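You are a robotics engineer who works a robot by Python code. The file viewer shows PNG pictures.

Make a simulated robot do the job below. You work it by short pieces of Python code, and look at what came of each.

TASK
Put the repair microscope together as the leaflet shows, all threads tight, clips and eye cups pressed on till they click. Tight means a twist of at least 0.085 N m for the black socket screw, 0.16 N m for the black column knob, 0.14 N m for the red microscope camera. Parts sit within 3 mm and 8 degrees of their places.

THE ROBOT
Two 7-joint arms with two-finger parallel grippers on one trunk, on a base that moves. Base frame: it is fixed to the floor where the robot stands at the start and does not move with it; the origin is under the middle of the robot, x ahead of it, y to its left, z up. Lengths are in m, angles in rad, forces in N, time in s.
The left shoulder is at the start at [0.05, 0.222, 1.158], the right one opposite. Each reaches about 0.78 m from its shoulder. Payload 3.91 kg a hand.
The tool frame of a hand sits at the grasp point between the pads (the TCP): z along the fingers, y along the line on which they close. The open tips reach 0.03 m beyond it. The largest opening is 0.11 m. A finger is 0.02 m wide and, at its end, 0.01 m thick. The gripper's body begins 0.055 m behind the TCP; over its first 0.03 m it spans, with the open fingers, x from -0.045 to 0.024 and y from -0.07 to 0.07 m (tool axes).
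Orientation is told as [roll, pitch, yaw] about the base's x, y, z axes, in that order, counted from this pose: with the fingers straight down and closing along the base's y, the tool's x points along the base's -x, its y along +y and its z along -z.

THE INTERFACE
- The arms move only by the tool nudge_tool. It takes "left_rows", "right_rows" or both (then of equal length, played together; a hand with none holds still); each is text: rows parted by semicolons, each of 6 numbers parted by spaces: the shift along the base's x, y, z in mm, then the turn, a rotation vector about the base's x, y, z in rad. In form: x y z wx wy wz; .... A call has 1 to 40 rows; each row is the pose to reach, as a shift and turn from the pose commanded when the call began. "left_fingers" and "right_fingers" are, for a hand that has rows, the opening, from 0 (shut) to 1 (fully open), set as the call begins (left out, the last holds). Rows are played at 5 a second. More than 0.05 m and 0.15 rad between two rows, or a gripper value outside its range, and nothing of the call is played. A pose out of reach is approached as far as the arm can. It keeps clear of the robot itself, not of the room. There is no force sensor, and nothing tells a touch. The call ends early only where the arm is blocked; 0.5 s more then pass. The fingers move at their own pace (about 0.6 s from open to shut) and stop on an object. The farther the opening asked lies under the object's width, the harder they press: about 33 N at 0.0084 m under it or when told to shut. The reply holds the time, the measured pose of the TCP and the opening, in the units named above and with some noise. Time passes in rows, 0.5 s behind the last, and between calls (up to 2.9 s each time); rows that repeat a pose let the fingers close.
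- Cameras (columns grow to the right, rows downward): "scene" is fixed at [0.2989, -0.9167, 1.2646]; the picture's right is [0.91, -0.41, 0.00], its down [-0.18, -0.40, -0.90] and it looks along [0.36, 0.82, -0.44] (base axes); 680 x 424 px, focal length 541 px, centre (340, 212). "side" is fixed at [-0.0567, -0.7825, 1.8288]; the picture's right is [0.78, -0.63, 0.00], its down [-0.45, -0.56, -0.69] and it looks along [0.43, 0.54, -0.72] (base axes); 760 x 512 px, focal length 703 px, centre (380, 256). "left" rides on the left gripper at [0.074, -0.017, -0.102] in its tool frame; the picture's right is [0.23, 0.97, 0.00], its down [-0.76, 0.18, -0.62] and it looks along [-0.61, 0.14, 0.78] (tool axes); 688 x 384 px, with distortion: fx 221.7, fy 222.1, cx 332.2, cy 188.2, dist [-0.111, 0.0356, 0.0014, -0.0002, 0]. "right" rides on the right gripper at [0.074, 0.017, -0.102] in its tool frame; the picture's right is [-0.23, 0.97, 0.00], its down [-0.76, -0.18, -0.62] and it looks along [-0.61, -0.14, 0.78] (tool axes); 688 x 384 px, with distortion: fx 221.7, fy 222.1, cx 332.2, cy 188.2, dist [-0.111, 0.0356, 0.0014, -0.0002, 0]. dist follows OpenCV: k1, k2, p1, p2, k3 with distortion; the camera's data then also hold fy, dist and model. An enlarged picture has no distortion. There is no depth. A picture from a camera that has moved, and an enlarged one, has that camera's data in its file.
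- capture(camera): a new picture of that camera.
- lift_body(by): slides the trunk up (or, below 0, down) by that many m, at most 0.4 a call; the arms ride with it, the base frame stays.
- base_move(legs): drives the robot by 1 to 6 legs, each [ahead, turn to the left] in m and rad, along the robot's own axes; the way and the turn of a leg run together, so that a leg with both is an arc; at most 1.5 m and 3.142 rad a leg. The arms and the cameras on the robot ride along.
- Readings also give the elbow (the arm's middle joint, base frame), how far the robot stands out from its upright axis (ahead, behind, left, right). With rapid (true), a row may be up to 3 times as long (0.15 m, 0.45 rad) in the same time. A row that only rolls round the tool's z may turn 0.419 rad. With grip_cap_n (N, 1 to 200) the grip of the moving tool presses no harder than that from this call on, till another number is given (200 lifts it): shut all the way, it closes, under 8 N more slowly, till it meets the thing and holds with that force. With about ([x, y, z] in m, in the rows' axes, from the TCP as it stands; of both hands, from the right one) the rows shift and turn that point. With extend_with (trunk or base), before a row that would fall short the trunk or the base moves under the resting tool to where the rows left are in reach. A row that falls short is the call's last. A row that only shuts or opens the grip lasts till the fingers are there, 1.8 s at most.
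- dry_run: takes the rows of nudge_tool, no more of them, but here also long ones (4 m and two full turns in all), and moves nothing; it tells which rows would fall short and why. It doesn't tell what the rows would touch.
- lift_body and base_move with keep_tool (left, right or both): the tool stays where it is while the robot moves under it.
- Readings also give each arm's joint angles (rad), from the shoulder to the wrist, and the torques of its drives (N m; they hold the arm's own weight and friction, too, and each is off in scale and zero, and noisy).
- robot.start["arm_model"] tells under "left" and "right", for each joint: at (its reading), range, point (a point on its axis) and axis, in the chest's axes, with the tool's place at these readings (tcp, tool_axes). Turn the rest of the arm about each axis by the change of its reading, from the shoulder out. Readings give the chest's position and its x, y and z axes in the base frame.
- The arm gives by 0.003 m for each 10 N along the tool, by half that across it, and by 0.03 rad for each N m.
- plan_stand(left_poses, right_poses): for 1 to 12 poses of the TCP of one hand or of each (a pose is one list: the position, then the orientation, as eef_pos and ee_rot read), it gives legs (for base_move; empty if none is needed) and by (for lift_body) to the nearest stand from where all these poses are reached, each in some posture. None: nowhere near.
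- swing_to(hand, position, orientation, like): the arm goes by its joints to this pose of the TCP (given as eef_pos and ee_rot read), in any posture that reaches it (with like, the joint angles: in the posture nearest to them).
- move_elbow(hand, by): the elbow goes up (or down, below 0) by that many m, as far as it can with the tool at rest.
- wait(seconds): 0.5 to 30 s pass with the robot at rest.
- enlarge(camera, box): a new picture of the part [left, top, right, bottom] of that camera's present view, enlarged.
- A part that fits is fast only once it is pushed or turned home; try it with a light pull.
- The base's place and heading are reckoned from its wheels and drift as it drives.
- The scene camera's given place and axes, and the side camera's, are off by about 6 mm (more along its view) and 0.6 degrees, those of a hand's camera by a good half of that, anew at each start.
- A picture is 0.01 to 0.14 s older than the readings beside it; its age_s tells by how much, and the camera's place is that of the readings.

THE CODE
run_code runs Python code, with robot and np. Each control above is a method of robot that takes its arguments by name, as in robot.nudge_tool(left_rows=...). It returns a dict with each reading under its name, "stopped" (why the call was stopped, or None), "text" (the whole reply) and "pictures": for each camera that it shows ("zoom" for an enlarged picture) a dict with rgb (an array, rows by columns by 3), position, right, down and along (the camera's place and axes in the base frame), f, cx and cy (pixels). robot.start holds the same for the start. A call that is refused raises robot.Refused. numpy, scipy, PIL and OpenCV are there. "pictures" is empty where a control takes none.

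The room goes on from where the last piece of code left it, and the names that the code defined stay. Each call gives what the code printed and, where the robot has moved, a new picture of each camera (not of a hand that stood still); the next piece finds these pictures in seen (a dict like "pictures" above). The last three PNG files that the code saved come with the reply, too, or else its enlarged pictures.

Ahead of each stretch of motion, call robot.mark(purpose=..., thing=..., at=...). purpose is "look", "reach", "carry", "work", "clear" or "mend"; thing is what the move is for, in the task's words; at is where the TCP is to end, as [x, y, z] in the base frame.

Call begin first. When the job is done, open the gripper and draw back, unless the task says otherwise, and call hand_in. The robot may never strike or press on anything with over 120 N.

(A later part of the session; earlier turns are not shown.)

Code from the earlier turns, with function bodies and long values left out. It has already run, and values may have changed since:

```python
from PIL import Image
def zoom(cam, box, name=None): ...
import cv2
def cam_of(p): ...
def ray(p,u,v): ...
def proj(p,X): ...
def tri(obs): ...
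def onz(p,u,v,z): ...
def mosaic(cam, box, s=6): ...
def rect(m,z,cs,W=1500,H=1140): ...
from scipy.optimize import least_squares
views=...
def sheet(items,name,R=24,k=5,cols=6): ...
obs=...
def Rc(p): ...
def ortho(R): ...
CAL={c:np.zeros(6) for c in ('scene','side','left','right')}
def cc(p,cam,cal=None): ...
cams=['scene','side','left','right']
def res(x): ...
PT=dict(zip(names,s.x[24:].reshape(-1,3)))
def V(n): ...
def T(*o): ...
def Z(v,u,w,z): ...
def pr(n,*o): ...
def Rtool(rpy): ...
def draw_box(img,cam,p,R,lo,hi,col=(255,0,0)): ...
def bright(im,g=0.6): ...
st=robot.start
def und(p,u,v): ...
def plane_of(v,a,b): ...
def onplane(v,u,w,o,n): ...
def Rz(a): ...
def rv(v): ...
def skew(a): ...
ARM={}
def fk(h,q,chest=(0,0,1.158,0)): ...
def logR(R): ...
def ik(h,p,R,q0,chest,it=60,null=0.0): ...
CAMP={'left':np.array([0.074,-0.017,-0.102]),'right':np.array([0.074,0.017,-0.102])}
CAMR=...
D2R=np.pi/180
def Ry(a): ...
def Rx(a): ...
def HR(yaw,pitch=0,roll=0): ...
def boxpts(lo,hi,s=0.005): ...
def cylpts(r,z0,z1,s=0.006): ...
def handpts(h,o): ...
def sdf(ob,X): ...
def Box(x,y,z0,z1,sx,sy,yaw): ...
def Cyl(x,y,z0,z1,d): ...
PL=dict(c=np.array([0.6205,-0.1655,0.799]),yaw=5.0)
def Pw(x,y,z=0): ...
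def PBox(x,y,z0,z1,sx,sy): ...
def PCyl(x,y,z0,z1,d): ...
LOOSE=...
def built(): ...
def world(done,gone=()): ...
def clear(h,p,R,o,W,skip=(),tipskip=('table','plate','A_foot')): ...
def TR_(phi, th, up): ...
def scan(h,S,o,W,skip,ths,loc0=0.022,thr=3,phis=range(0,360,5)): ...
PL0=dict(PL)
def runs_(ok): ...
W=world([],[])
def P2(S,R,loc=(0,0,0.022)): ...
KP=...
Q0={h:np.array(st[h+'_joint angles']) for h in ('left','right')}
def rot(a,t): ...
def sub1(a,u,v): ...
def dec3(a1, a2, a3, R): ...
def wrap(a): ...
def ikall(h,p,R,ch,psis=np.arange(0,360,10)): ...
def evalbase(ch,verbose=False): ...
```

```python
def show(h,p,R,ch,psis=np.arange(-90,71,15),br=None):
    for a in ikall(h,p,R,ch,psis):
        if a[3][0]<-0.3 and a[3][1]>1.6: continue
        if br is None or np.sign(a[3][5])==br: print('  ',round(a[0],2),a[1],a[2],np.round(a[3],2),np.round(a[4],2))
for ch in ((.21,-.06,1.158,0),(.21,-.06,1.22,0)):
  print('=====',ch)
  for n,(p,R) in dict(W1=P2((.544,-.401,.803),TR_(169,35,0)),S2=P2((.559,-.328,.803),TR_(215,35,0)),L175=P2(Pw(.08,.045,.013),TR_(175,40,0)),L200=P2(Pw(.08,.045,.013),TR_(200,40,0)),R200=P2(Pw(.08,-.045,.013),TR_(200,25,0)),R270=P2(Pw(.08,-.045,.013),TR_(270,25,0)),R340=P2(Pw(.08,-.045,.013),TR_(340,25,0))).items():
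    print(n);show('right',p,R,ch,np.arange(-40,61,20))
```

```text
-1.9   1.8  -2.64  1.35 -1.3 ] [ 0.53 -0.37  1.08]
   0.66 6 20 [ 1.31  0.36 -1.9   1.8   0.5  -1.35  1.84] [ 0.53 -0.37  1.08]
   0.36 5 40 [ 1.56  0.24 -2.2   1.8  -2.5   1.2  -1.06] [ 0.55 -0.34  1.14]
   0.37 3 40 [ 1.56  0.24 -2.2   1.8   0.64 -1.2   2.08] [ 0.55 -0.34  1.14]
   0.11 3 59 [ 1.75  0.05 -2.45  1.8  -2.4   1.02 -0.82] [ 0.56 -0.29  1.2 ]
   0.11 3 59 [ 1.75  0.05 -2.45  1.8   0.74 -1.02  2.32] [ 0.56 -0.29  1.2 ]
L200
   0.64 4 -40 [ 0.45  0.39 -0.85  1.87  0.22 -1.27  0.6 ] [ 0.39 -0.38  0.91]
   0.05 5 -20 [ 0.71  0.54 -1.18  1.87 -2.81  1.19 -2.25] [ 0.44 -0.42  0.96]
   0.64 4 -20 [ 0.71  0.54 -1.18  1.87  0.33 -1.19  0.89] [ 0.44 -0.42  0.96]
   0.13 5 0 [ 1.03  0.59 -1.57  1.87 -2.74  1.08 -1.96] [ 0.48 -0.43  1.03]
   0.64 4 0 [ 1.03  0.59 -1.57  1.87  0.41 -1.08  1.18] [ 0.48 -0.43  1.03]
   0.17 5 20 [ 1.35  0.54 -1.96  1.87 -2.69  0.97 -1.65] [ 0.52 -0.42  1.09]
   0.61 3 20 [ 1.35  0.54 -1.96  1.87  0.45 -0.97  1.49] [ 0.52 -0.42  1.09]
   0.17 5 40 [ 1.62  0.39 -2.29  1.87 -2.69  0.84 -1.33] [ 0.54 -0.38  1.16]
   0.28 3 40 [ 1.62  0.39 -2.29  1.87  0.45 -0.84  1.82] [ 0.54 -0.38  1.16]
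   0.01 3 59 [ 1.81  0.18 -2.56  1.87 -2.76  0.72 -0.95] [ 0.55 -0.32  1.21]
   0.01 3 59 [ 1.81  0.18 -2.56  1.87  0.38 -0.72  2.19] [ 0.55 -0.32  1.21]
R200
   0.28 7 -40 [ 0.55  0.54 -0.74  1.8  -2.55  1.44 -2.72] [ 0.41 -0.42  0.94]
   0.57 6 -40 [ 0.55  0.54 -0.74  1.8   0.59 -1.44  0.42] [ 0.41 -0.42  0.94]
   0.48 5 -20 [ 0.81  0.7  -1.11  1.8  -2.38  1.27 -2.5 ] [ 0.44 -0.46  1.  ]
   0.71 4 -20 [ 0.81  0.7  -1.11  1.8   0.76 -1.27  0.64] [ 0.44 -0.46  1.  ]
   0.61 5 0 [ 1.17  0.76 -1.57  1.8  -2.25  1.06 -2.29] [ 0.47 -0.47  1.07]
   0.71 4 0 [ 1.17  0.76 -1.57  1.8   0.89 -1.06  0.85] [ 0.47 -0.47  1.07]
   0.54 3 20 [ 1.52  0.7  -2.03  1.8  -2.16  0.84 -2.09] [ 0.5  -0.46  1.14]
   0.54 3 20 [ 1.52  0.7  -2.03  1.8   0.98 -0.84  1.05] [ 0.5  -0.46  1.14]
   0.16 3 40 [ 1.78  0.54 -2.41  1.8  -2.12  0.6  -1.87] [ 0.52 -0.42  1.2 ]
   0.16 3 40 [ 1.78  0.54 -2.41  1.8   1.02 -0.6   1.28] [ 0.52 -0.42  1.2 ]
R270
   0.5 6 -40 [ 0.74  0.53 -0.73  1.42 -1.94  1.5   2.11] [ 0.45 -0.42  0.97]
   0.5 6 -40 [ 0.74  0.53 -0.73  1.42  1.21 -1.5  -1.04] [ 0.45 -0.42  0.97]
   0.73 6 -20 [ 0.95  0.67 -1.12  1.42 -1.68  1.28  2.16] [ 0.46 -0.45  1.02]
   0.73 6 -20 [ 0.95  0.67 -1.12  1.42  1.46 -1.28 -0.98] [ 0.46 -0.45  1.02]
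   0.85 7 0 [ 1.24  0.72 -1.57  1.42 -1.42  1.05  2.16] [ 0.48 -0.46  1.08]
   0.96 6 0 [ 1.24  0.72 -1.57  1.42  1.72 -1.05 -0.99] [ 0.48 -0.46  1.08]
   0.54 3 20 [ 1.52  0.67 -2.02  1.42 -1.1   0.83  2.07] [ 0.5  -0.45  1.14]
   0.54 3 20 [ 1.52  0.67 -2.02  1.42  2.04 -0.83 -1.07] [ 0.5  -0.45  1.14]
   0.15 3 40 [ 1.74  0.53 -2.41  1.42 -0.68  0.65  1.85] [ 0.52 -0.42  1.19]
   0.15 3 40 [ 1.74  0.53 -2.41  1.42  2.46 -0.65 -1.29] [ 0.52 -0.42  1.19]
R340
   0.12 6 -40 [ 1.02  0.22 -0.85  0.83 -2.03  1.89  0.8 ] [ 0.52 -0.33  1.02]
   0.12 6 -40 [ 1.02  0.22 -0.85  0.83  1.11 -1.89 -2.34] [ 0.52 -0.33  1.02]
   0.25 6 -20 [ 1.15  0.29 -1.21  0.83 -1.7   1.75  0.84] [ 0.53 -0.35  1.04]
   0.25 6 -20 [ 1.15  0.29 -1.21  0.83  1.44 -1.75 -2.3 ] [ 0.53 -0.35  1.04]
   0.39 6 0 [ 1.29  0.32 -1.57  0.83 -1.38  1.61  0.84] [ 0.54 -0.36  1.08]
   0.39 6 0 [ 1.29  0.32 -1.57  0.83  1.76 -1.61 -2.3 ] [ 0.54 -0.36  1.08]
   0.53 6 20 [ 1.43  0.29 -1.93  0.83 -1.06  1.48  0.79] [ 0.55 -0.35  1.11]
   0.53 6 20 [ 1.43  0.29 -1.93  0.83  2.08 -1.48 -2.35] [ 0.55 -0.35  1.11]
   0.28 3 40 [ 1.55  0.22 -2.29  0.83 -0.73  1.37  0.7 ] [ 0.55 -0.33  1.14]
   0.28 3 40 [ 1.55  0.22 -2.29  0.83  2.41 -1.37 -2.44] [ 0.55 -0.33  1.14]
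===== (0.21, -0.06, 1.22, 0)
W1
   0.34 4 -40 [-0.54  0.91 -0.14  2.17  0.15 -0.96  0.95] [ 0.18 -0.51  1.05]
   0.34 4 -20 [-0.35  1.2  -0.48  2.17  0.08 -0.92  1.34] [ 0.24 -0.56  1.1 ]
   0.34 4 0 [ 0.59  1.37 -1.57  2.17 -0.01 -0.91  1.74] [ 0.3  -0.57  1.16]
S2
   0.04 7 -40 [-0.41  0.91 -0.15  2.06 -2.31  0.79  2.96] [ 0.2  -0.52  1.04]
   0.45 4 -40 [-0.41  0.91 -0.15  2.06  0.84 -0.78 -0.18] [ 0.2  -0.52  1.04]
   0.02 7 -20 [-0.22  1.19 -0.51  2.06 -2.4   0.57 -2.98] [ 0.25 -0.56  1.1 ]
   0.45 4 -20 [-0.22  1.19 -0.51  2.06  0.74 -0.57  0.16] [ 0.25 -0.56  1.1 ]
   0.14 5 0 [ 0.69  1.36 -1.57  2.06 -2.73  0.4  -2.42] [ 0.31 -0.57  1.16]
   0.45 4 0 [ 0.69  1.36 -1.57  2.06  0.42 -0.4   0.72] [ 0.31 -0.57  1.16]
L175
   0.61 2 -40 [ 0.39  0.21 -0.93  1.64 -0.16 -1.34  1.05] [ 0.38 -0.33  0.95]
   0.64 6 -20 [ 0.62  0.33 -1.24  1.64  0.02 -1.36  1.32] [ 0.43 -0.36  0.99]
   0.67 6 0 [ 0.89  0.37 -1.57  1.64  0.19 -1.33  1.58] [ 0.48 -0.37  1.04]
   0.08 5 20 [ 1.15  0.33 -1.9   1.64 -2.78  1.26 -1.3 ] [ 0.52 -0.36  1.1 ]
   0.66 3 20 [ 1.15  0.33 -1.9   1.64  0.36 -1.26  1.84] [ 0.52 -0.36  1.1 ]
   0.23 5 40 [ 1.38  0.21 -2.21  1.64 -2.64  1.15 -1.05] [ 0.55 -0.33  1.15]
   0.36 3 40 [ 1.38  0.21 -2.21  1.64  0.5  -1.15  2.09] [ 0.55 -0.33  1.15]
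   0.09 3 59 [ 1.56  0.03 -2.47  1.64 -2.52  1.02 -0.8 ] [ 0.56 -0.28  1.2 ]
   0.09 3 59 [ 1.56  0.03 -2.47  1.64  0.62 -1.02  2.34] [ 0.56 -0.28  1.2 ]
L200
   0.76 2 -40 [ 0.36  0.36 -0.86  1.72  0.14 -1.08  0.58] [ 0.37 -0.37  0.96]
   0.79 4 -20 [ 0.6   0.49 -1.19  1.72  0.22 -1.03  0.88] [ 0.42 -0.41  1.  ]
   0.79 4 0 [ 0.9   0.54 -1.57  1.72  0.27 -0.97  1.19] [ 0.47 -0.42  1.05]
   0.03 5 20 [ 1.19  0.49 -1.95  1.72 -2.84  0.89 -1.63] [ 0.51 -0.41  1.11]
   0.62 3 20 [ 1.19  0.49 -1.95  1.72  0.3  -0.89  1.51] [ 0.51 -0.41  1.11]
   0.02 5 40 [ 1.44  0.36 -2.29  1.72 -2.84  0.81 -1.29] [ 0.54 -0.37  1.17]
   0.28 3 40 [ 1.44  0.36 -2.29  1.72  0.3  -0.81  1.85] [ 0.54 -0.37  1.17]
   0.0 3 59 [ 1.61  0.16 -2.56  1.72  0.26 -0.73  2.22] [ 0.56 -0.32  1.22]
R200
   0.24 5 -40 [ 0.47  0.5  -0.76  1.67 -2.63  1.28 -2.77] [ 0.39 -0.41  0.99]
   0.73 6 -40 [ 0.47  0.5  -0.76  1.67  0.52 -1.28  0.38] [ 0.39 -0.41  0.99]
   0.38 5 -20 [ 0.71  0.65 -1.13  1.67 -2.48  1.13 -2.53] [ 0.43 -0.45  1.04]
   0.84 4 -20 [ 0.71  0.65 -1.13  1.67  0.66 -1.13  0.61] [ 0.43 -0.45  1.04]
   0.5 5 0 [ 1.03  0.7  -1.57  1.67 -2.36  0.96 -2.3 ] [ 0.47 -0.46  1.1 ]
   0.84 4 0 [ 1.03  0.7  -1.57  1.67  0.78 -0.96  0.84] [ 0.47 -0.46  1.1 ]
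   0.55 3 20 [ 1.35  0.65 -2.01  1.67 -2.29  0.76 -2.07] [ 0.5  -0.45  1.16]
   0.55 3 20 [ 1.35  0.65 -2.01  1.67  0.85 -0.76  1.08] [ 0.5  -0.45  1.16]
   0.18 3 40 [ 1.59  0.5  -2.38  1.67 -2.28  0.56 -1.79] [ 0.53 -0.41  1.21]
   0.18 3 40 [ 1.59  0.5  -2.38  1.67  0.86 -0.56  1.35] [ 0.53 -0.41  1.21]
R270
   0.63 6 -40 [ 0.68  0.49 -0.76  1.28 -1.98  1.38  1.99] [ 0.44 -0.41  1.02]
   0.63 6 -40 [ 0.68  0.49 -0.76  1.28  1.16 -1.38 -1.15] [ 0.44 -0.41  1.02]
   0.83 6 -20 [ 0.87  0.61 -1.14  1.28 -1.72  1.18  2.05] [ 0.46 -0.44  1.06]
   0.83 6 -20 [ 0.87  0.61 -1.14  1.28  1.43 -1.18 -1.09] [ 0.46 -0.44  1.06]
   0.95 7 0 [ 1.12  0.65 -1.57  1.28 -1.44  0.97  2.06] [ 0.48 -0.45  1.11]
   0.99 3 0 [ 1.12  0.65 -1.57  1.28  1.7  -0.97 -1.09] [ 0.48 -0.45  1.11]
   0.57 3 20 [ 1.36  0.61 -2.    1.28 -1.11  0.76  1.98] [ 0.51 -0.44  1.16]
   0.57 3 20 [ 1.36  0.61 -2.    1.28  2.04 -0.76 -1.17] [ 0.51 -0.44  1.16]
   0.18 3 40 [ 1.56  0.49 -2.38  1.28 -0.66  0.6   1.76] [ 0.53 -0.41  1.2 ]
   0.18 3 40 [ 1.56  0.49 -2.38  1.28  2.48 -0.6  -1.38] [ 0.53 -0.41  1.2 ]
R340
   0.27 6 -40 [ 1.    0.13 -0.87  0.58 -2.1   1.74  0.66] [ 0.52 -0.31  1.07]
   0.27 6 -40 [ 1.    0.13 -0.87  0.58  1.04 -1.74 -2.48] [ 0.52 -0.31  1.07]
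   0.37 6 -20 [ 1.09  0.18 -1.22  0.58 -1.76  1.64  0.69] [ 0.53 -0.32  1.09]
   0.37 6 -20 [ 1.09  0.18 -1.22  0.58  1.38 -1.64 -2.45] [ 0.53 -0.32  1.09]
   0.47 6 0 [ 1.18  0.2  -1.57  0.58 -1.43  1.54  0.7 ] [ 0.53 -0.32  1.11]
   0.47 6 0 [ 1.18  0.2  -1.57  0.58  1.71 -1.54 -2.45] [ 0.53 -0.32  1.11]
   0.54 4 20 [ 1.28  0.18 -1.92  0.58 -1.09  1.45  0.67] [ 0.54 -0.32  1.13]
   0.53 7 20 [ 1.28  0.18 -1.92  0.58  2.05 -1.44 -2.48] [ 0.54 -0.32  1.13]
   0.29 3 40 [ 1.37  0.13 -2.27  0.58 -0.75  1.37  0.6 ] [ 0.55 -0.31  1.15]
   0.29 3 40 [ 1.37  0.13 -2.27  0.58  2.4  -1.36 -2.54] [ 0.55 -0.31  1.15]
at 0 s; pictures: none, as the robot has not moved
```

```python
from scipy.spatial.transform import Slerp
LOG=[]
LAST=dict(st)
CMD={h:(np.array(st[h+'_eef_pos']),Rtool(st[h+'_ee_rot'])) for h in ('left','right')}
OPEN={'left':0.11,'right':0.11}
def note(r,show=('left','right')):
    LAST.update({k:v for k,v in r.items() if k!='pictures'})
    e=dict(r={k:v for k,v in r.items() if k not in('pictures',)},cmd={h:(CMD[h][0].copy(),CMD[h][1].copy()) for h in CMD},cam={c:{k:v for k,v in p.items() if k!='rgb'} for c,p in r.get('pictures',{}).items()})
    LOG.append(e)
    if r.get('stopped'): print('STOPPED:',r['stopped'])
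    for h in show:
        if h+'_eef_pos' in r:
            p=np.array(r[h+'_eef_pos']);R=Rtool(r[h+'_ee_rot'])
            print(f"t={r.get('time_s')} {h} pos {p} err mm {np.round((p-CMD[h][0])*1000,1)} mrad {np.round(logR(R@CMD[h][1].T)*1000,0)} open {r[h+'_opening']} q {np.round(r[h+'_joint angles'],2)} tau {r[h+'_joint torques']}")
    return r
def chest():
    c=LAST['chest position'];a=LAST['chest axes'][0];return (c[0],c[1],c[2],np.arctan2(a[1],a[0]))
def sim_legs(legs):
    x=y=t=0
    for a,b in legs:
        for k in range(100): x+=a/100*np.cos(t+b/200);y+=a/100*np.sin(t+b/200);t+=b/100
    return x,y,t
legs=[[0.04,-0.38],[0.146,0],[0.04,0.39]]
print(sim_legs(legs))
robot.mark(purpose='reach',thing='stage clip',at=[0.518,0.204,0.812])
r=robot.base_move(legs=legs)
print(r['text'])
```

```text
(np.float64(0.21369809398355705), np.float64(-0.0689747028853283), 0.0099999999999993)
time_s: 3.9
left_eef_pos: [0.5442, 0.0296, 1.0548]
left_ee_rot: [-0.002, -0.001, 0.006]
left_opening: 0.1102
left_joint angles: [1.611, 0.618, -1.286, 2.15, -1.372, 1.808, -1.58]
left_joint torques: [10.74, -1.24, 5.5, -1.07, 0.05, 0.1, 0.06]
left_elbow: [0.5191, 0.3063, 1.1719]
right_eef_pos: [0.5705, -0.2729, 1.0]
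right_ee_rot: [0.003, 0.0, 0.008]
right_opening: 0.1097
right_joint angles: [1.424, 0.984, -1.281, 2.199, -1.538, 1.752, -1.936]
right_joint torques: [7.63, 1.39, 5.74, 0.94, 0.15, -0.04, 0.09]
right_elbow: [0.4526, -0.5319, 1.1379]
trunk travel left (down, up): [-0.4, 0.082]
robot x, y, heading: [0.2204, -0.0733, 0.009]
stands out: [0.394, 0.293, 0.444, 0.523]
chest position: [0.22, -0.0737, 1.1579]
chest axes: [[1.0, 0.0064, -0.0001], [-0.0064, 1.0, -0.0002], [0.0001, 0.0002, 1.0]]
at 4 s; pictures: scene, right, left, side
```

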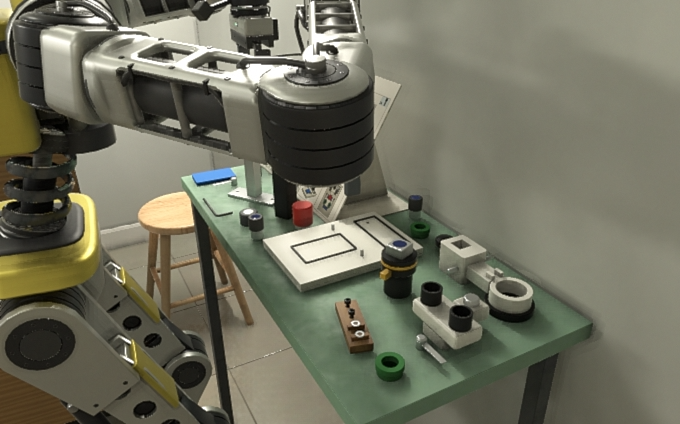

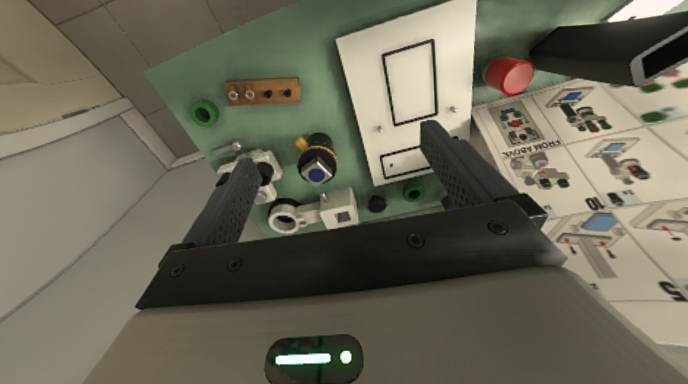

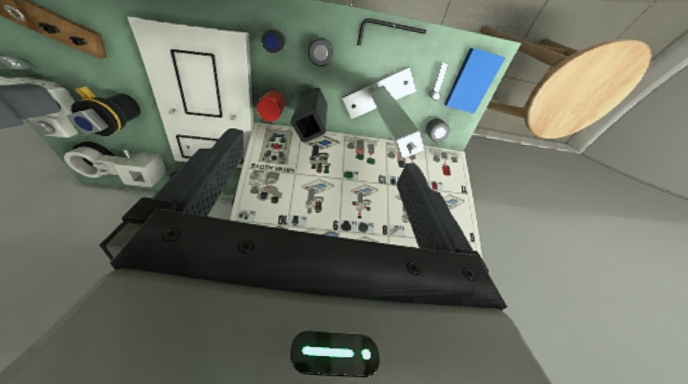

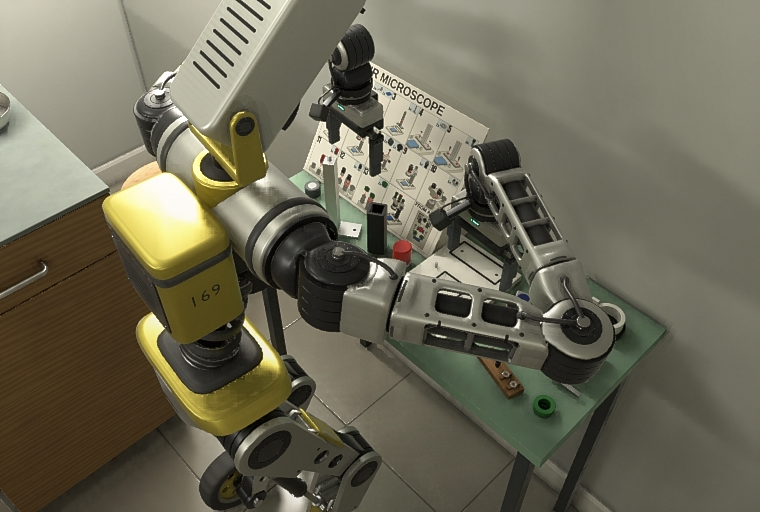

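```python
note(r,())
print(r['pictures'].keys())
for h in ('left','right'): CMD[h]=(np.array(r[h+'_eef_pos']),Rtool(r[h+'_ee_rot']))
DIST=np.array([-0.111,0.0356,0.0014,-0.0002,0]);KH=np.array([[221.7,0,332.2],[0,222.1,188.2],[0,0,1]])
def distort(xy):
    return cv2.projectPoints(np.c_[np.atleast_2d(xy),np.ones(len(np.atleast_2d(xy)))],np.zeros(3),np.zeros(3),KH,DIST)[0][:,0]
def hmos(cam,nbox,F=1000.):
    # undistorted mosaic over normalised box (x0,y0,x1,y1)
    x0,y0,x1,y1=nbox;Wd=int((x1-x0)*F);Hd=int((y1-y0)*F)
    out=np.zeros((Hd,Wd,3),np.float32);wt=np.zeros((Hd,Wd),np.float32)
    tw,th=688/F*0.86,384/F*0.80
    nx=int(np.ceil((x1-x0)/tw));ny=int(np.ceil((y1-y0)/th))
    for i in range(nx):
        for j in range(ny):
            cx=x0+(i+.5)*(x1-x0)/nx;cy=y0+(j+.5)*(y1-y0)/ny
            c=distort([[cx-344/F,cy],[cx+344/F,cy],[cx,cy-192/F],[cx,cy+192/F]])
            b=[max(0,c[0,0]),max(0,c[2,1]),min(688,c[1,0]),min(384,c[3,1])]
            if b[2]-b[0]<12 or b[3]-b[1]<12: continue
            p=robot.enlarge(camera=cam,box=[float(v) for v in b])['pictures']['zoom'];k=F/p['f']
            M=np.array([[k,0,k*(0.5-p['cx'])-x0*F-0.5],[0,k,k*(0.5-p['cy'])-y0*F-0.5]])
            w=np.ones(p['rgb'].shape[:2],np.float32);w[:2]=w[-2:]=0;w[:,:2]=w[:,-2:]=0
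            m=cv2.warpAffine(w,M,(Wd,Hd));out+=cv2.warpAffine(p['rgb'].astype(np.float32),M,(Wd,Hd),flags=cv2.INTER_CUBIC)*m[...,None];wt+=m
    img=(out/np.maximum(wt,1e-3)[...,None]).clip(0,255).astype(np.uint8)
    return dict(position=np.array(p['position']),right=np.array(p['right']),down=np.array(p['down']),along=np.array(p['along']),f=F,cx=-x0*F,cy=-y0*F,rgb=img)
hl1=hmos('left',(-1.15,-0.9,0.95,0.05),750.);hr1=hmos('right',(-0.75,-0.95,1.1,0.25),800.)
views['hl1']=('left',hl1);views['hr1']=('right',hr1)
def mark(im,cam,pts,col=(255,0,0)):
    for n,X in pts.items():
        if (X-cam['position'])@cam['along']<0.01: continue
        u,v=np.round(proj(cam,X)).astype(int);cv2.drawMarker(im,(int(u),int(v)),col,cv2.MARKER_CROSS,7,1)
    return im
Image.fromarray(mark(bright(hl1['rgb'],.8).copy(),V('hl1'),PT)).save('a.png');Image.fromarray(mark(bright(hr1['rgb'],.8).copy(),V('hr1'),PT)).save('b.png')
```

```text
dict_keys([])
at 4 s; pictures: a.png, b.png
```

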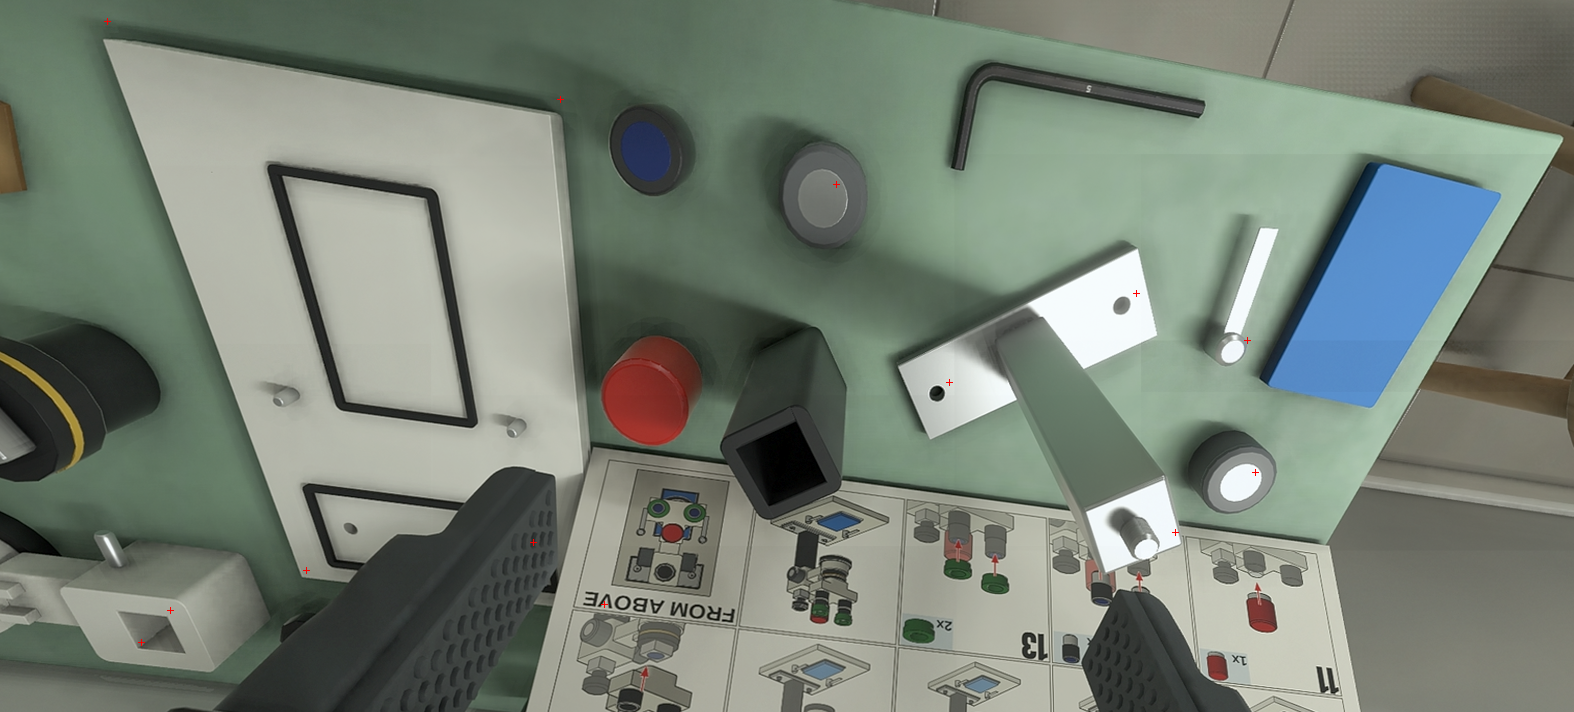

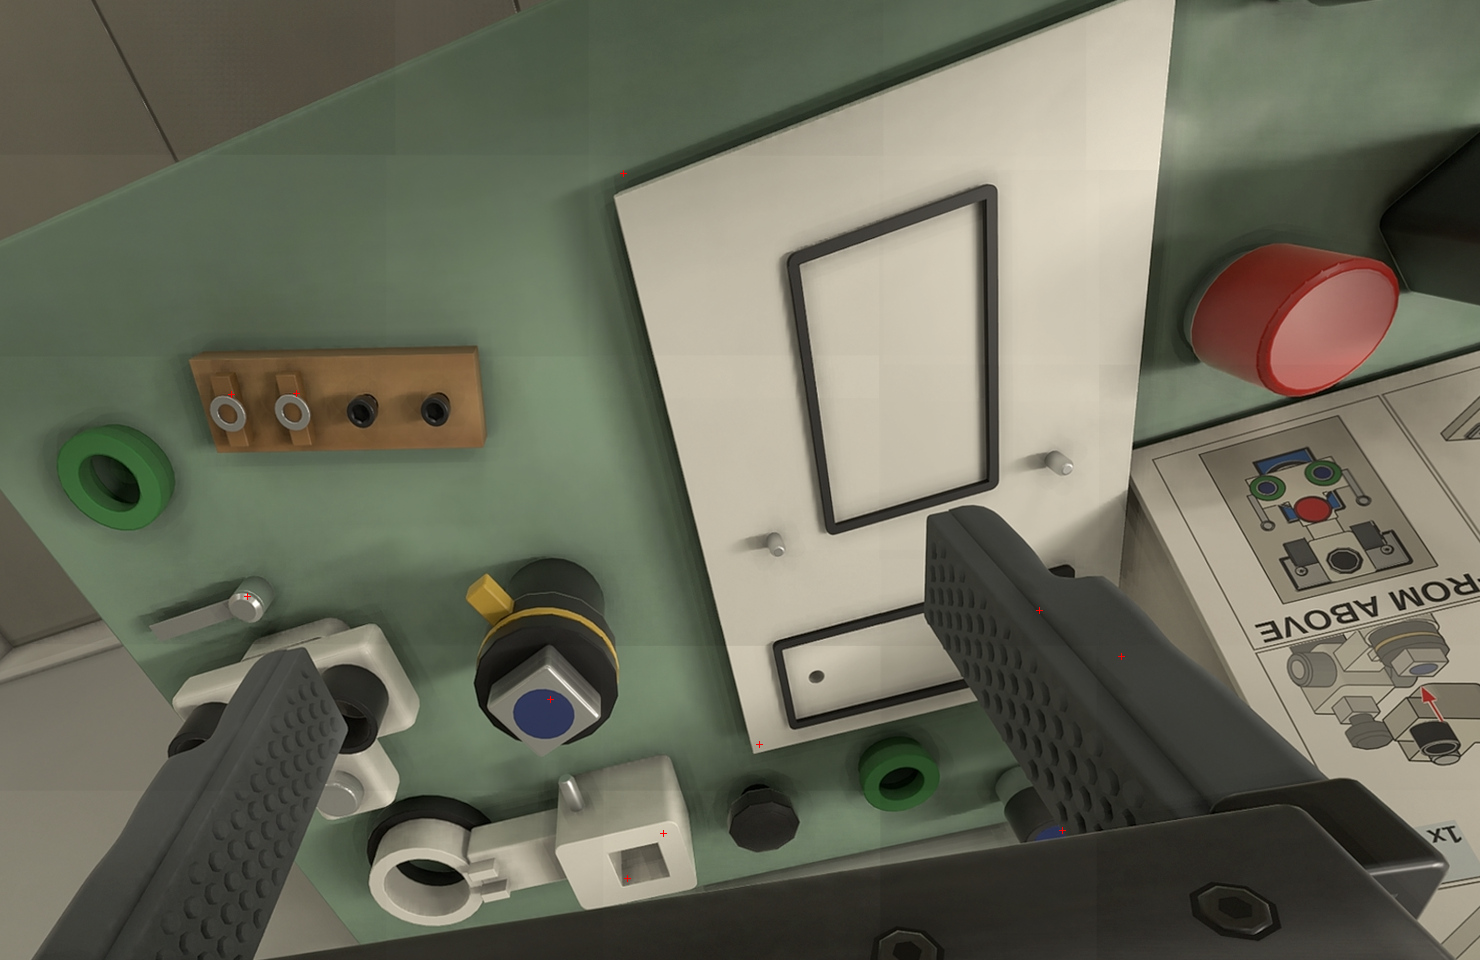

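```python
from scipy.ndimage import map_coordinates, gaussian_filter
def circ(c,r,n=48,R=np.eye(3),a0=0,a1=360):
    a=np.linspace(a0,a1,n,endpoint=(a1-a0)<360)*D2R
    P=np.c_[np.cos(a),np.sin(a),0*a];Tn=np.c_[-np.sin(a),np.cos(a),0*a]
    return np.asarray(c)+r*P@R.T,Tn@R.T
def seg(a,b,n=16,t0=0.08,t1=0.92):
    a=np.asarray(a,float);b=np.asarray(b,float);t=np.linspace(t0,t1,n)[:,None]
    return a+(b-a)*t,np.tile((b-a)/np.linalg.norm(b-a),(n,1))
def cat(cs): return np.vstack([c[0] for c in cs]),np.vstack([c[1] for c in cs])
_sm={}
def smooth(img):
    k=id(img)
    if k not in _sm or _sm[k][0] is not img:
        if len(_sm)>12: _sm.clear()
        _sm[k]=(img,cv2.GaussianBlur(np.sqrt(img.astype(np.float32)/255)*0.5+img.astype(np.float32)/255*0.5,(0,0),0.8))
    return _sm[k][1]
def edges(cam,P,Tn,S):
    uv=proj(cam,P);t=proj(cam,P+Tn*1e-4)-uv;t/=np.linalg.norm(t,axis=1)[:,None]+1e-12;nrm=np.c_[-t[:,1],t[:,0]]
    s=np.arange(-S-1,S+1.01,0.25);im=smooth(cam['rgb']);prof=0
    for k in (-1.5,0,1.5):
        X=uv[:,None]+nrm[:,None]*s[None,:,None]+k*t[:,None]
        prof=prof+cv2.remap(im,X[...,0].astype(np.float32),X[...,1].astype(np.float32),cv2.INTER_LINEAR)/3
    g=np.linalg.norm(prof[:,4:]-prof[:,:-4],axis=2);ss=s[2:-2]
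    gw=g*np.exp(-0.5*(ss/(S*1.2))**2);i=gw.argmax(1);ok=(i>1)&(i<len(ss)-2);off=np.zeros(len(i))
    for j,k in enumerate(i):
        lo,hi=max(0,k-5),min(len(ss),k+6);w=np.maximum(g[j,lo:hi]-0.6*g[j,k],0);off[j]=(w@ss[lo:hi])/(w.sum()+1e-9)
    st_=g[np.arange(len(i)),i];H_,W_=im.shape[:2]
    ok&=(uv[:,0]>2)&(uv[:,0]<W_-2)&(uv[:,1]>2)&(uv[:,1]<H_-2)&(st_>0.008)
    return uv+nrm*off[:,None],nrm,ok*np.minimum(1,st_/0.03)
def efit(fn,x0,sig,Ss=(8,5,3,2.5)):
    # fn(x)-> list of (cam,(P,T)); sig: prior sd of each parameter
    x0=np.array(x0,float);sig=np.array(sig,float);z=np.zeros(len(x0))
    for S in Ss:
        M=[edges(c,P,Tn,S) for c,(P,Tn) in fn(x0+z*sig)]
        def rs(z):
            return np.concatenate([((proj(c,P)-m[0])*m[1]).sum(1)*m[2] for (c,(P,Tn)),m in zip(fn(x0+z*sig),M)]+[z*0.5])
        o=least_squares(rs,z,loss='cauchy',f_scale=max(0.5,S/5),diff_step=None);z=o.x
    rr=o.fun[:-len(z)];w=np.concatenate([m[2] for m in M]);inl=(np.abs(rr)<1)&(w>0.3)
    return x0+z*sig,dict(inl=round(inl.mean(),2),rms=round(float(np.sqrt(np.mean(rr[inl]**2))),2) if inl.any() else 9)
def overlay(cam,curves,k=1,crop=None,g=0.7,col=(255,0,0)):
    im=bright(cam['rgb'],g);u0=v0=0
    allp=np.vstack([proj(cam,c[0]) for c in curves])
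    if crop:
        u0,v0=np.maximum(allp.min(0)-crop,0).astype(int);u1,v1=(allp.max(0)+crop).astype(int);im=im[v0:v1,u0:u1]
    im=cv2.resize(im,None,fx=k,fy=k,interpolation=cv2.INTER_CUBIC) if k!=1 else im.copy()
    for u,v in (allp-[u0,v0]+0.5)*k-0.5: 
        if abs(u)<1e4 and abs(v)<1e4: cv2.circle(im,(int(u*16),int(v*16)),12,col,-1,cv2.LINE_AA,4)
    return im
def save(ims,name,maxw=1500):
    if not isinstance(ims,list): ims=[ims]
    rows=[[]];w=0
    for im in ims:
        if w+im.shape[1]>maxw and rows[-1]: rows.append([]);w=0
        rows[-1].append(im);w+=im.shape[1]+4
    Hs=[max(i.shape[0] for i in r_)+4 for r_ in rows];Wd=max(sum(i.shape[1]+4 for i in r_) for r_ in rows)
    out=np.zeros((sum(Hs),Wd,3),np.uint8);y=0
    for r_,hh in zip(rows,Hs):
        x=0
        for im in r_: out[y:y+im.shape[0],x:x+im.shape[1]]=im;x+=im.shape[1]+4
        y+=hh
    Image.fromarray(out).save(name)
def fitc(cam,u,v,z,r,Ss=(4,3,2),a=(0,360),sr=0.001):
    c=onz(cam,u,v,z)
    x,i=efit(lambda x:[(cam,circ([x[0],x[1],z],x[2],40,a0=a[0],a1=a[1]))],[c[0],c[1],r],[.002,.002,sr],Ss)
    c=np.array([x[0],x[1],z]);return c,x[2],i
def fitcorner(cam,u,v,z,d1,d2,L=0.02,Ss=(4,2.5,2)):
    c=onz(cam,u,v,z)
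    def fn(x):
        c=np.array([x[0],x[1],z]);return [(cam,cat([seg(c,c+L*np.array([np.cos(a*D2R),np.sin(a*D2R),0]),12,.12,1) for a in (d1,d2)]))]
    x,i=efit(fn,c[:2],[.002,.002],Ss);return np.r_[x,z],fn(x)[0][1],i
CIR={'W1':(.802,.006),'W2':(.802,.006),'kA':(.805,.010),'kB':(.805,.010),'clipL':(.7985,.0045),'clipR':(.7985,.0045),'hA':(.789,.0033),'hB':(.789,.0033),'zl':(.867,.0105),'eye2':(.8253,.009),'eye1':(.8253,.009),'bhL':(.799,.003),'bhR':(.799,.003),'stud':(.9787,.003)}
COR={'bFR':(.799,5,95),'bFL':(.799,5,-85),'bBR':(.799,185,95),'bBL':(.799,185,-85),'sq1':(.8311,5,-85),'sq2':(.8311,185,95)}
new={'bFR':[('hl1',103,39),('hr1',615,198)],'bFL':[('hl1',553,114)],'kA':[('hl1',823,198)],'kB':[('hl1',1239,482)],'clipL':[('hl1',1232,350)],'hA':[('hl1',1121,305)],'hB':[('hl1',937,393)],'stud':[('hl1',1146,548)],
'eye1':[('hl1',645,151),('mS1',485,728),('mS3',65,129)],'bhR':[('hl1',350,528),('hr1',816,677),('mD2',639,449)],'bBR':[('hl1',299,575),('hr1',753,752)],'W1':[('hr1',227,413)],'W2':[('hr1',292,413)],'clipR':[('hr1',243,607)],'zl':[('hr1',544,713)],'sq1':[('hr1',660,842),('hl1',165,618)],'sq2':[('hr1',621,886)]}
for n,o in new.items(): obs.setdefault(n,[]).extend(o)
tiles=[]
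for n,o in obs.items():
    for k,(v,u,w) in enumerate(o):
        cam=V(v)
        if n in CIR:
            c,rr,i=fitc(cam,u,w,*CIR[n]);cur=circ(c,rr,24)
        else:
            c,cur,i=fitcorner(cam,u,w,*COR[n],L=0.012);rr=0
        uv=proj(cam,c);d=uv-[u,w]
        print(n,v,np.round(d,1),round(rr*2000,2),i)
        if np.abs(d).max()<2.5 and i['inl']>0.6: o[k]=(v,uv[0],uv[1])
        if v in('hl1','hr1'): tiles.append(overlay(cam,[cur],3,10))
save(tiles,'a.png')
```

```text
W1 mS2 [-0.4 -0.2] 11.87 {'inl': np.float64(1.0), 'rms': 0.25}
W1 mD2 [-0.1 -0.2] 12.11 {'inl': np.float64(1.0), 'rms': 0.15}
W1 zl2 [-0.  -0.4] 11.89 {'inl': np.float64(0.8), 'rms': 0.43}
W1 zr1 [-0.1  0.3] 12.0 {'inl': np.float64(0.88), 'rms': 0.18}
W1 hr1 [0.7 0.4] 12.16 {'inl': np.float64(1.0), 'rms': 0.2}
W2 mS2 [-0.5 -0.2] 11.8 {'inl': np.float64(1.0), 'rms': 0.21}
W2 mD2 [-0.5  0.1] 12.08 {'inl': np.float64(1.0), 'rms': 0.1}
W2 zl2 [-0.  -0.1] 12.15 {'inl': np.float64(0.85), 'rms': 0.32}
W2 zr1 [ 0.3 -0.1] 11.98 {'inl': np.float64(0.85), 'rms': 0.21}
W2 hr1 [ 0.2 -0.9] 12.14 {'inl': np.float64(1.0), 'rms': 0.18}
bFR mD2 [-1.   0.3] 0 {'inl': np.float64(1.0), 'rms': 0.04}
bFR zl2 [-1.1 -0.5] 0 {'inl': np.float64(1.0), 'rms': 0.1}
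bFR zr1 [-0.7 -0.5] 0 {'inl': np.float64(1.0), 'rms': 0.02}
bFR mS3 [-0.6  2.1] 0 {'inl': np.float64(1.0), 'rms': 0.02}
bFR hl1 [-1.7 -2.9] 0 {'inl': np.float64(0.79), 'rms': 0.27}
bFR hr1 [-2.3 -4.1] 0 {'inl': np.float64(1.0), 'rms': 0.14}
bFL mS1 [-0.4 -1.2] 0 {'inl': np.float64(0.96), 'rms': 0.06}
bFL zr1 [-0.7 -1. ] 0 {'inl': np.float64(1.0), 'rms': 0.05}
bFL hl1 [-3.3 -2.6] 0 {'inl': np.float64(1.0), 'rms': 0.02}
kA mS1 [-0.3 -0.1] 19.55 {'inl': np.float64(1.0), 'rms': 0.21}
kA zl1 [0.1 0.2] 20.08 {'inl': np.float64(1.0), 'rms': 0.11}
kA hl1 [-0.4  0.6] 19.86 {'inl': np.float64(1.0), 'rms': 0.08}
kB mD1 [ 0.6 -0.2] 19.68 {'inl': np.float64(1.0), 'rms': 0.14}
kB zl1 [0.  0.2] 19.97 {'inl': np.float64(1.0), 'rms': 0.13}
kB zr2 [-0.3  0.2] 19.75 {'inl': np.float64(1.0), 'rms': 0.2}
kB hl1 [1.3 0.5] 19.62 {'inl': np.float64(1.0), 'rms': 0.08}
clipL mS1 [-0.3 -0.3] 10.37 {'inl': np.float64(0.98), 'rms': 0.43}
clipL mD1 [-0.2 -0.1] 9.82 {'inl': np.float64(1.0), 'rms': 0.13}
clipL zl1 [0.3 0.4] 9.82 {'inl': np.float64(1.0), 'rms': 0.07}
clipL zr2 [ 0.9 -0.5] 10.03 {'inl': np.float64(1.0), 'rms': 0.23}
clipL hl1 [0.1 1.2] 9.71 {'inl': np.float64(1.0), 'rms': 0.17}
hA mS1 [-0.1 -0.1] 6.87 {'inl': np.float64(1.0), 'rms': 0.26}
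hA mD1 [ 0.6 -0.2] 7.39 {'inl': np.float64(0.72), 'rms': 0.16}
hA zl1 [ 0.4 -0.2] 6.84 {'inl': np.float64(1.0), 'rms': 0.1}
hA zr2 [-0.1 -0.1] 6.95 {'inl': np.float64(1.0), 'rms': 0.11}
hA hl1 [0.3 0.3] 7.46 {'inl': np.float64(1.0), 'rms': 0.08}
hB mS1 [0.2 0. ] 6.59 {'inl': np.float64(0.95), 'rms': 0.21}
hB zl1 [ 0.4 -0.2] 6.43 {'inl': np.float64(1.0), 'rms': 0.1}
hB zr2 [-0.  0.] 6.49 {'inl': np.float64(1.0), 'rms': 0.11}
hB hl1 [-0.4  0.2] 7.2 {'inl': np.float64(1.0), 'rms': 0.12}
zl mS2 [0.1 0.1] 21.66 {'inl': np.float64(1.0), 'rms': 0.07}
zl mD2 [-0.1 -0.3] 21.71 {'inl': np.float64(1.0), 'rms': 0.08}
zl zl2 [-0.  0.] 21.42 {'inl': np.float64(1.0), 'rms': 0.06}
zl hr1 [-0.7  1.1] 21.73 {'inl': np.float64(1.0), 'rms': 0.06}
eye2 mS2 [-0.4 -0.7] 18.02 {'inl': np.float64(1.0), 'rms': 0.29}
eye2 mD2 [-0.8 -0.3] 17.98 {'inl': np.float64(1.0), 'rms': 0.18}
bhL mS2 [0.1 0.1] 6.39 {'inl': np.float64(1.0), 'rms': 0.14}
bhL mD2 [-0.2  0.2] 6.59 {'inl': np.float64(1.0), 'rms': 0.11}
clipR mS2 [-0.4 -0.2] 9.87 {'inl': np.float64(0.88), 'rms': 0.34}
clipR mD2 [ 1.3 -0.3] 10.33 {'inl': np.float64(0.72), 'rms': 0.48}
clipR hr1 [-0.   2.8] 10.02 {'inl': np.float64(0.72), 'rms': 0.36}
bBR mS2 [-0.1  0. ] 0 {'inl': np.float64(1.0), 'rms': 0.06}
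bBR mD2 [ 0.  -1.1] 0 {'inl': np.float64(1.0), 'rms': 0.04}
bBR hl1 [2.4 1.7] 0 {'inl': np.float64(1.0), 'rms': 0.03}
bBR hr1 [0.1 1.5] 0 {'inl': np.float64(1.0), 'rms': 0.05}
bBL mS2 [ 0.6 -0.4] 0 {'inl': np.float64(1.0), 'rms': 0.05}
bBL mD2 [-0.  -0.3] 0 {'inl': np.float64(1.0), 'rms': 0.07}
sq1 mS2 [ 0.3 -0.1] 0 {'inl': np.float64(1.0), 'rms': 0.07}
sq1 mD2 [-0.4 -0.4] 0 {'inl': np.float64(1.0), 'rms': 0.06}
sq1 hr1 [-2.7  0. ] 0 {'inl': np.float64(1.0), 'rms': 0.05}
sq1 hl1 [ 1.4 -2. ] 0 {'inl': np.float64(1.0), 'rms': 0.08}
sq2 mS2 [0.4 0.1] 0 {'inl': np.float64(1.0), 'rms': 0.05}
sq2 mD2 [0.3 0.3] 0 {'inl': np.float64(1.0), 'rms': 0.06}
sq2 hr1 [1. 0.] 0 {'inl': np.float64(1.0), 'rms': 0.15}
stud mS1 [-0.3 -0.1] 5.99 {'inl': np.float64(1.0), 'rms': 0.27}
stud mD1 [-0.1 -0.2] 5.79 {'inl': np.float64(1.0), 'rms': 0.17}
stud hl1 [-0.4  1. ] 5.99 {'inl': np.float64(1.0), 'rms': 0.21}
eye1 hl1 [0.8 0.5] 17.79 {'inl': np.float64(1.0), 'rms': 0.06}
eye1 mS1 [-2.1  0.7] 17.54 {'inl': np.float64(0.95), 'rms': 0.19}
eye1 mS3 [-2.1 -0.4] 17.57 {'inl': np.float64(0.95), 'rms': 0.18}
bhR hl1 [0.1 0. ] 6.41 {'inl': np.float64(1.0), 'rms': 0.06}
bhR hr1 [ 0.1 -0.6] 6.55 {'inl': np.float64(1.0), 'rms': 0.07}
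bhR mD2 [-0.3  0.3] 6.7 {'inl': np.float64(1.0), 'rms': 0.1}
at 4 s; pictures: a.png
```

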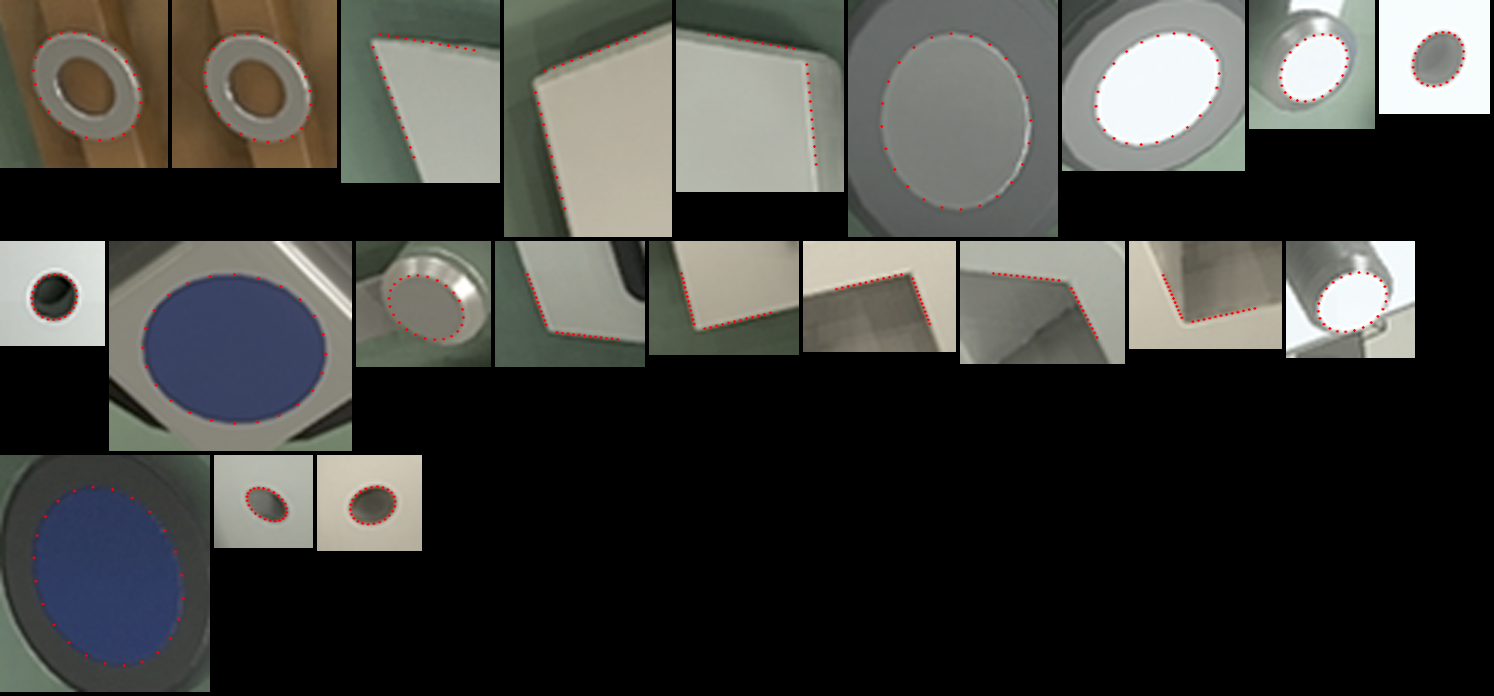

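```python
obs['clipR'][-1]=('hr1',243,609.8)
obs['bFR']=[o for o in obs['bFR'] if o[0]!='hl1' and o[0]!='hr1']+[('hr1',613.5,197.5)]
obs['sq1']=[o for o in obs['sq1'] if o[0] not in('hl1','hr1')]+[('hr1',657.3,842)]
obs['bFL']=[o for o in obs['bFL'] if o[0]!='hl1']
STARTV=('zl1','zl2','zr1','zr2')
SAMEZ=[('W1','W2'),('bFR','bFL'),('bFR','bBR'),('bFR','bBL'),('bFR','bhL'),('bFR','bhR'),('kA','kB'),('clipL','clipR'),('hA','hB'),('sq1','sq2'),('eye1','eye2')]
DISTS=[]
VC={}   # per-pose corrections (dp, dr) in the base frame
def posekey(p): return tuple(np.round(np.r_[p['position'],p['along']],4))
def applyv(c,d):
    R=rv(d[3:]);c=dict(c);c['position']=c['position']+d[:3]
    for k in ('right','down','along'): c[k]=R@c[k]
    return c
def plan_tf(c,t):
    R=Rz(t[2]);c=dict(c);c['position']=R@c['position']+[t[0],t[1],0]
    for k in ('right','down','along'): c[k]=R@c[k]
    return c
TF0=np.zeros(3)
def V(n,raw=False):
    c,p=views[n];k=cc(p,c)
    if c in('scene','side') or n in STARTV: k=plan_tf(k,TF0)
    if c in('left','right') and not raw and posekey(p) in VC: k=applyv(k,VC[posekey(p)])
    return k
TOOLOBS=[]
def BA(sp=0.0006,sr=0.0015,verbose=True):
    global PT,TF0
    names=[n for n in obs if len(obs[n])>=2]
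    used=sorted({o[0] for n in names for o in obs[n]});keys=sorted({posekey(views[v][1]) for v in used if views[v][0] in('left','right')})
    X0=np.array([PT[n] if n in PT else tri([(V(v),u,w) for v,u,w in obs[n]])[0] for n in names])
    nk=len(keys)
    def unpack(x): return {c:x[6*i:6*i+6] for i,c in enumerate(cams)},x[24:27],dict(zip(keys,x[27:27+6*nk].reshape(-1,6))),x[27+6*nk:].reshape(-1,3)
    byv={v:[(i,u,w) for i,n in enumerate(names) for vv,u,w in obs[n] if vv==v] for v in used}
    byv={v:(np.array([a[0] for a in l]),np.array([a[1:] for a in l])) for v,l in byv.items()}
    def res(x):
        cal,tf,vc,X=unpack(x);r=[]
        for v in used:
            c,p=views[v];k=cc(p,c,cal)
            if c in('scene','side') or v in STARTV: k=plan_tf(k,tf)
            if c in('left','right'): k=applyv(k,vc[posekey(p)])
            r.append(((proj(k,X[byv[v][0]])-byv[v][1])/0.5).ravel())
        for c in cams:
            k=1 if c in('scene','side') else 0.5
            r+=[cal[c][:3]/(np.array([0.004,0.004,0.008])*k),cal[c][3:]/(0.008*k)]
        r.append(tf/0.02)
        for k in keys: r+=[vc[k][:3]/sp,vc[k][3:]/sr]
        D=dict(zip(names,X))
        r.append([(D[a][2]-D[b][2])/0.0002 for a,b in SAMEZ if a in D and b in D]);r.append([(np.linalg.norm(D[a]-D[b])-d)/0.0002 for a,b,d in DISTS])
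        for fn in TOOLOBS: r.append(fn(cal))
        return np.concatenate(r)
    x0=np.r_[np.concatenate([CAL[c] for c in cams]),TF0,np.concatenate([VC.get(k,np.zeros(6)) for k in keys]),X0.ravel()]
    s=least_squares(res,x0,x_scale=1e-3,loss='soft_l1',f_scale=2)
    cal,tf,vc,X=unpack(s.x);CAL.update({c:cal[c].copy() for c in cams});TF0=tf.copy();VC.update(vc);PT.update(dict(zip(names,X)))
    sd=np.sqrt(np.diag(np.linalg.inv(s.jac.T@s.jac)))
    print('rms',round(float(np.sqrt(np.mean(s.fun**2))),2),'tf',np.round(tf*1000,1))
    for i,c in enumerate(cams): print(c,np.round(CAL[c]*1000,1),np.round(sd[6*i:6*i+6]*1000,1))
    if verbose:
        for k in keys: print('view',np.array(k[:3]),np.round(vc[k]*1000,1))
        for i,n in enumerate(names): print(n,np.round(PT[n],4),np.round(sd[27+6*nk+3*i:30+6*nk+3*i]*1000,1))
    for n in names:
        for v,u,w in obs[n]:
            e=proj(V(v),PT[n])-[u,w]
            if np.abs(e).max()>1.3: print('big',n,v,np.round(e,1))
BA()
for a,b in (('bFR','bFL'),('bBR','bBL'),('bFR','bBR'),('bFL','bBL'),('bhL','bhR'),('hA','hB')): d=PT[b]-PT[a];print(a,b,round(np.linalg.norm(d)*1000,2),round(np.arctan2(d[1],d[0])/D2R,2))
```

```text
rms 0.42 tf [ 6.8 -3.2 -1.4]
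scene [ -0.6  -0.6   2.3  -2.6 -15.6   2.9] [2.6 2.2 4.2 0.8 2.4 1.4]
side [ 0.6  1.3  6.1 -1.  -0.7 -0.4] [2.3 2.1 5.6 1.5 1.9 2. ]
left [ 2.4 -0.7 -1.9  3.4 -3.6  7.4] [2.  1.5 2.5 1.9 2.1 2.3]
right [-1.8  1.7  2.7 -4.   1.7 -2. ] [1.7 1.5 2.4 2.1 2.2 2.2]
view [0.2512 0.0837 1.1577] [ 0.2 -0.1 -0.3  0.2  0.6 -0.7]
view [ 0.2756 -0.1858  1.1009] [-0.2  0.1  0.3 -0.1  0.   0.7]
view [0.471  0.0112 1.1572] [-0.3  0.2  0.3 -0.2 -0.1 -0.2]
view [ 0.496  -0.2569  1.1021] [ 0.3 -0.2 -0.2  0.  -0.5 -0.3]
W1 [ 0.5495 -0.405   0.8036] [2.  2.  2.8]
W2 [ 0.5541 -0.3826  0.8036] [2.  1.9 2.8]
bFR [ 0.5184 -0.259   0.8002] [1.9 1.7 2.8]
bFL [ 0.5049 -0.1004  0.8002] [2.  1.9 2.8]
kA [0.5075 0.0067 0.8065] [2.1 2.1 2.7]
kB [0.5786 0.2325 0.8065] [2.5 3.1 2.8]
clipL [0.5241 0.1993 0.8004] [2.4 2.9 2.8]
hA [0.5191 0.1455 0.7904] [2.3 2.6 2.8]
hB [0.5751 0.0755 0.7905] [2.3 2.4 2.8]
zl [ 0.6562 -0.3151  0.8681] [2.1 1.9 2.5]
eye2 [ 0.8084 -0.1063  0.8265] [2.7 2.1 2.7]
bhL [ 0.7013 -0.1183  0.8002] [2.3 2.  2.8]
clipR [ 0.6226 -0.4396  0.8004] [2.1 2.1 2.8]
bBR [ 0.7465 -0.2393  0.8002] [2.4 1.9 2.8]
bBL [ 0.733  -0.0807  0.8002] [2.4 2.1 2.8]
sq1 [ 0.7633 -0.2907  0.8321] [2.4 2.  2.7]
sq2 [ 0.7894 -0.3131  0.8321] [2.5 2.  2.7]
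stud [0.5471 0.1098 0.9801] [2.2 2.4 2.3]
eye1 [ 0.5055 -0.0584  0.8264] [2.  1.9 2.7]
bhR [ 0.7089 -0.2076  0.8002] [2.3 1.9 2.8]
bFR bFL 159.24 94.86
bBR bBL 159.15 94.88
bFR bBR 228.97 4.95
bFL bBL 228.92 4.92
bhL bhR 89.62 -85.14
hA hB 89.64 -51.37
at 4 s; pictures: none, as the robot has not moved
```

```python
DISTS=[('bFR','bFL',.16),('bBR','bBL',.16),('bFR','bBR',.23),('bFL','bBL',.23),('bhL','bhR',.09),('hA','hB',.09)]
BA(verbose=False)
fl=hmos('left',(-1.2,-0.35,0.85,0.55),750.);fr=hmos('right',(-0.95,-0.4,1.15,0.5),750.)
def toolcam(p,h,cal=None):
    q=dict(p);q.update(position=CAMP[h],right=CAMR[h][:,0],down=CAMR[h][:,1],along=CAMR[h][:,2]);return cc(q,h,cal)
ims=[]
for h,p in (('left',fl),('right',fr)):
    im=bright(p['rgb'],.55).copy();c=toolcam(p,h)
    for sg in (1,-1): draw_box(im,c,np.zeros(3),np.eye(3),[-.01,sg*.055,0],[.01,sg*.065,.03])
    ims.append(im)
save(ims[0],'a.png',1600);save(ims[1],'b.png',1600)
print(CAMR)
```

```text
rms 0.42 tf [ 5.9 -2.9 -1.3]
scene [  0.5   0.3  -0.6  -2.5 -15.3   3. ] [2.2 1.9 2.3 0.8 2.3 1.3]
side [ 0.9  1.6  1.8 -0.9 -0.4 -0.2] [2.3 2.1 2.5 1.4 1.8 2. ]
left [ 3.5 -0.5 -1.8  3.3 -3.7  7.6] [1.8 1.5 2.5 1.9 2.1 2.3]
right [-1.8  1.5  2.8 -4.   1.5 -1.7] [1.7 1.5 2.4 2.1 2.1 2.2]
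{'left': array([[ 0.2293, -0.7605, -0.6075],
       [ 0.9734,  0.1802,  0.1417],
       [ 0.0017, -0.6238,  0.7816]]), 'right': array([[-0.2293, -0.7605, -0.6075],
       [ 0.9734, -0.1802, -0.1417],
       [-0.0017, -0.6238,  0.7816]])}
at 4 s; pictures: a.png, b.png
```

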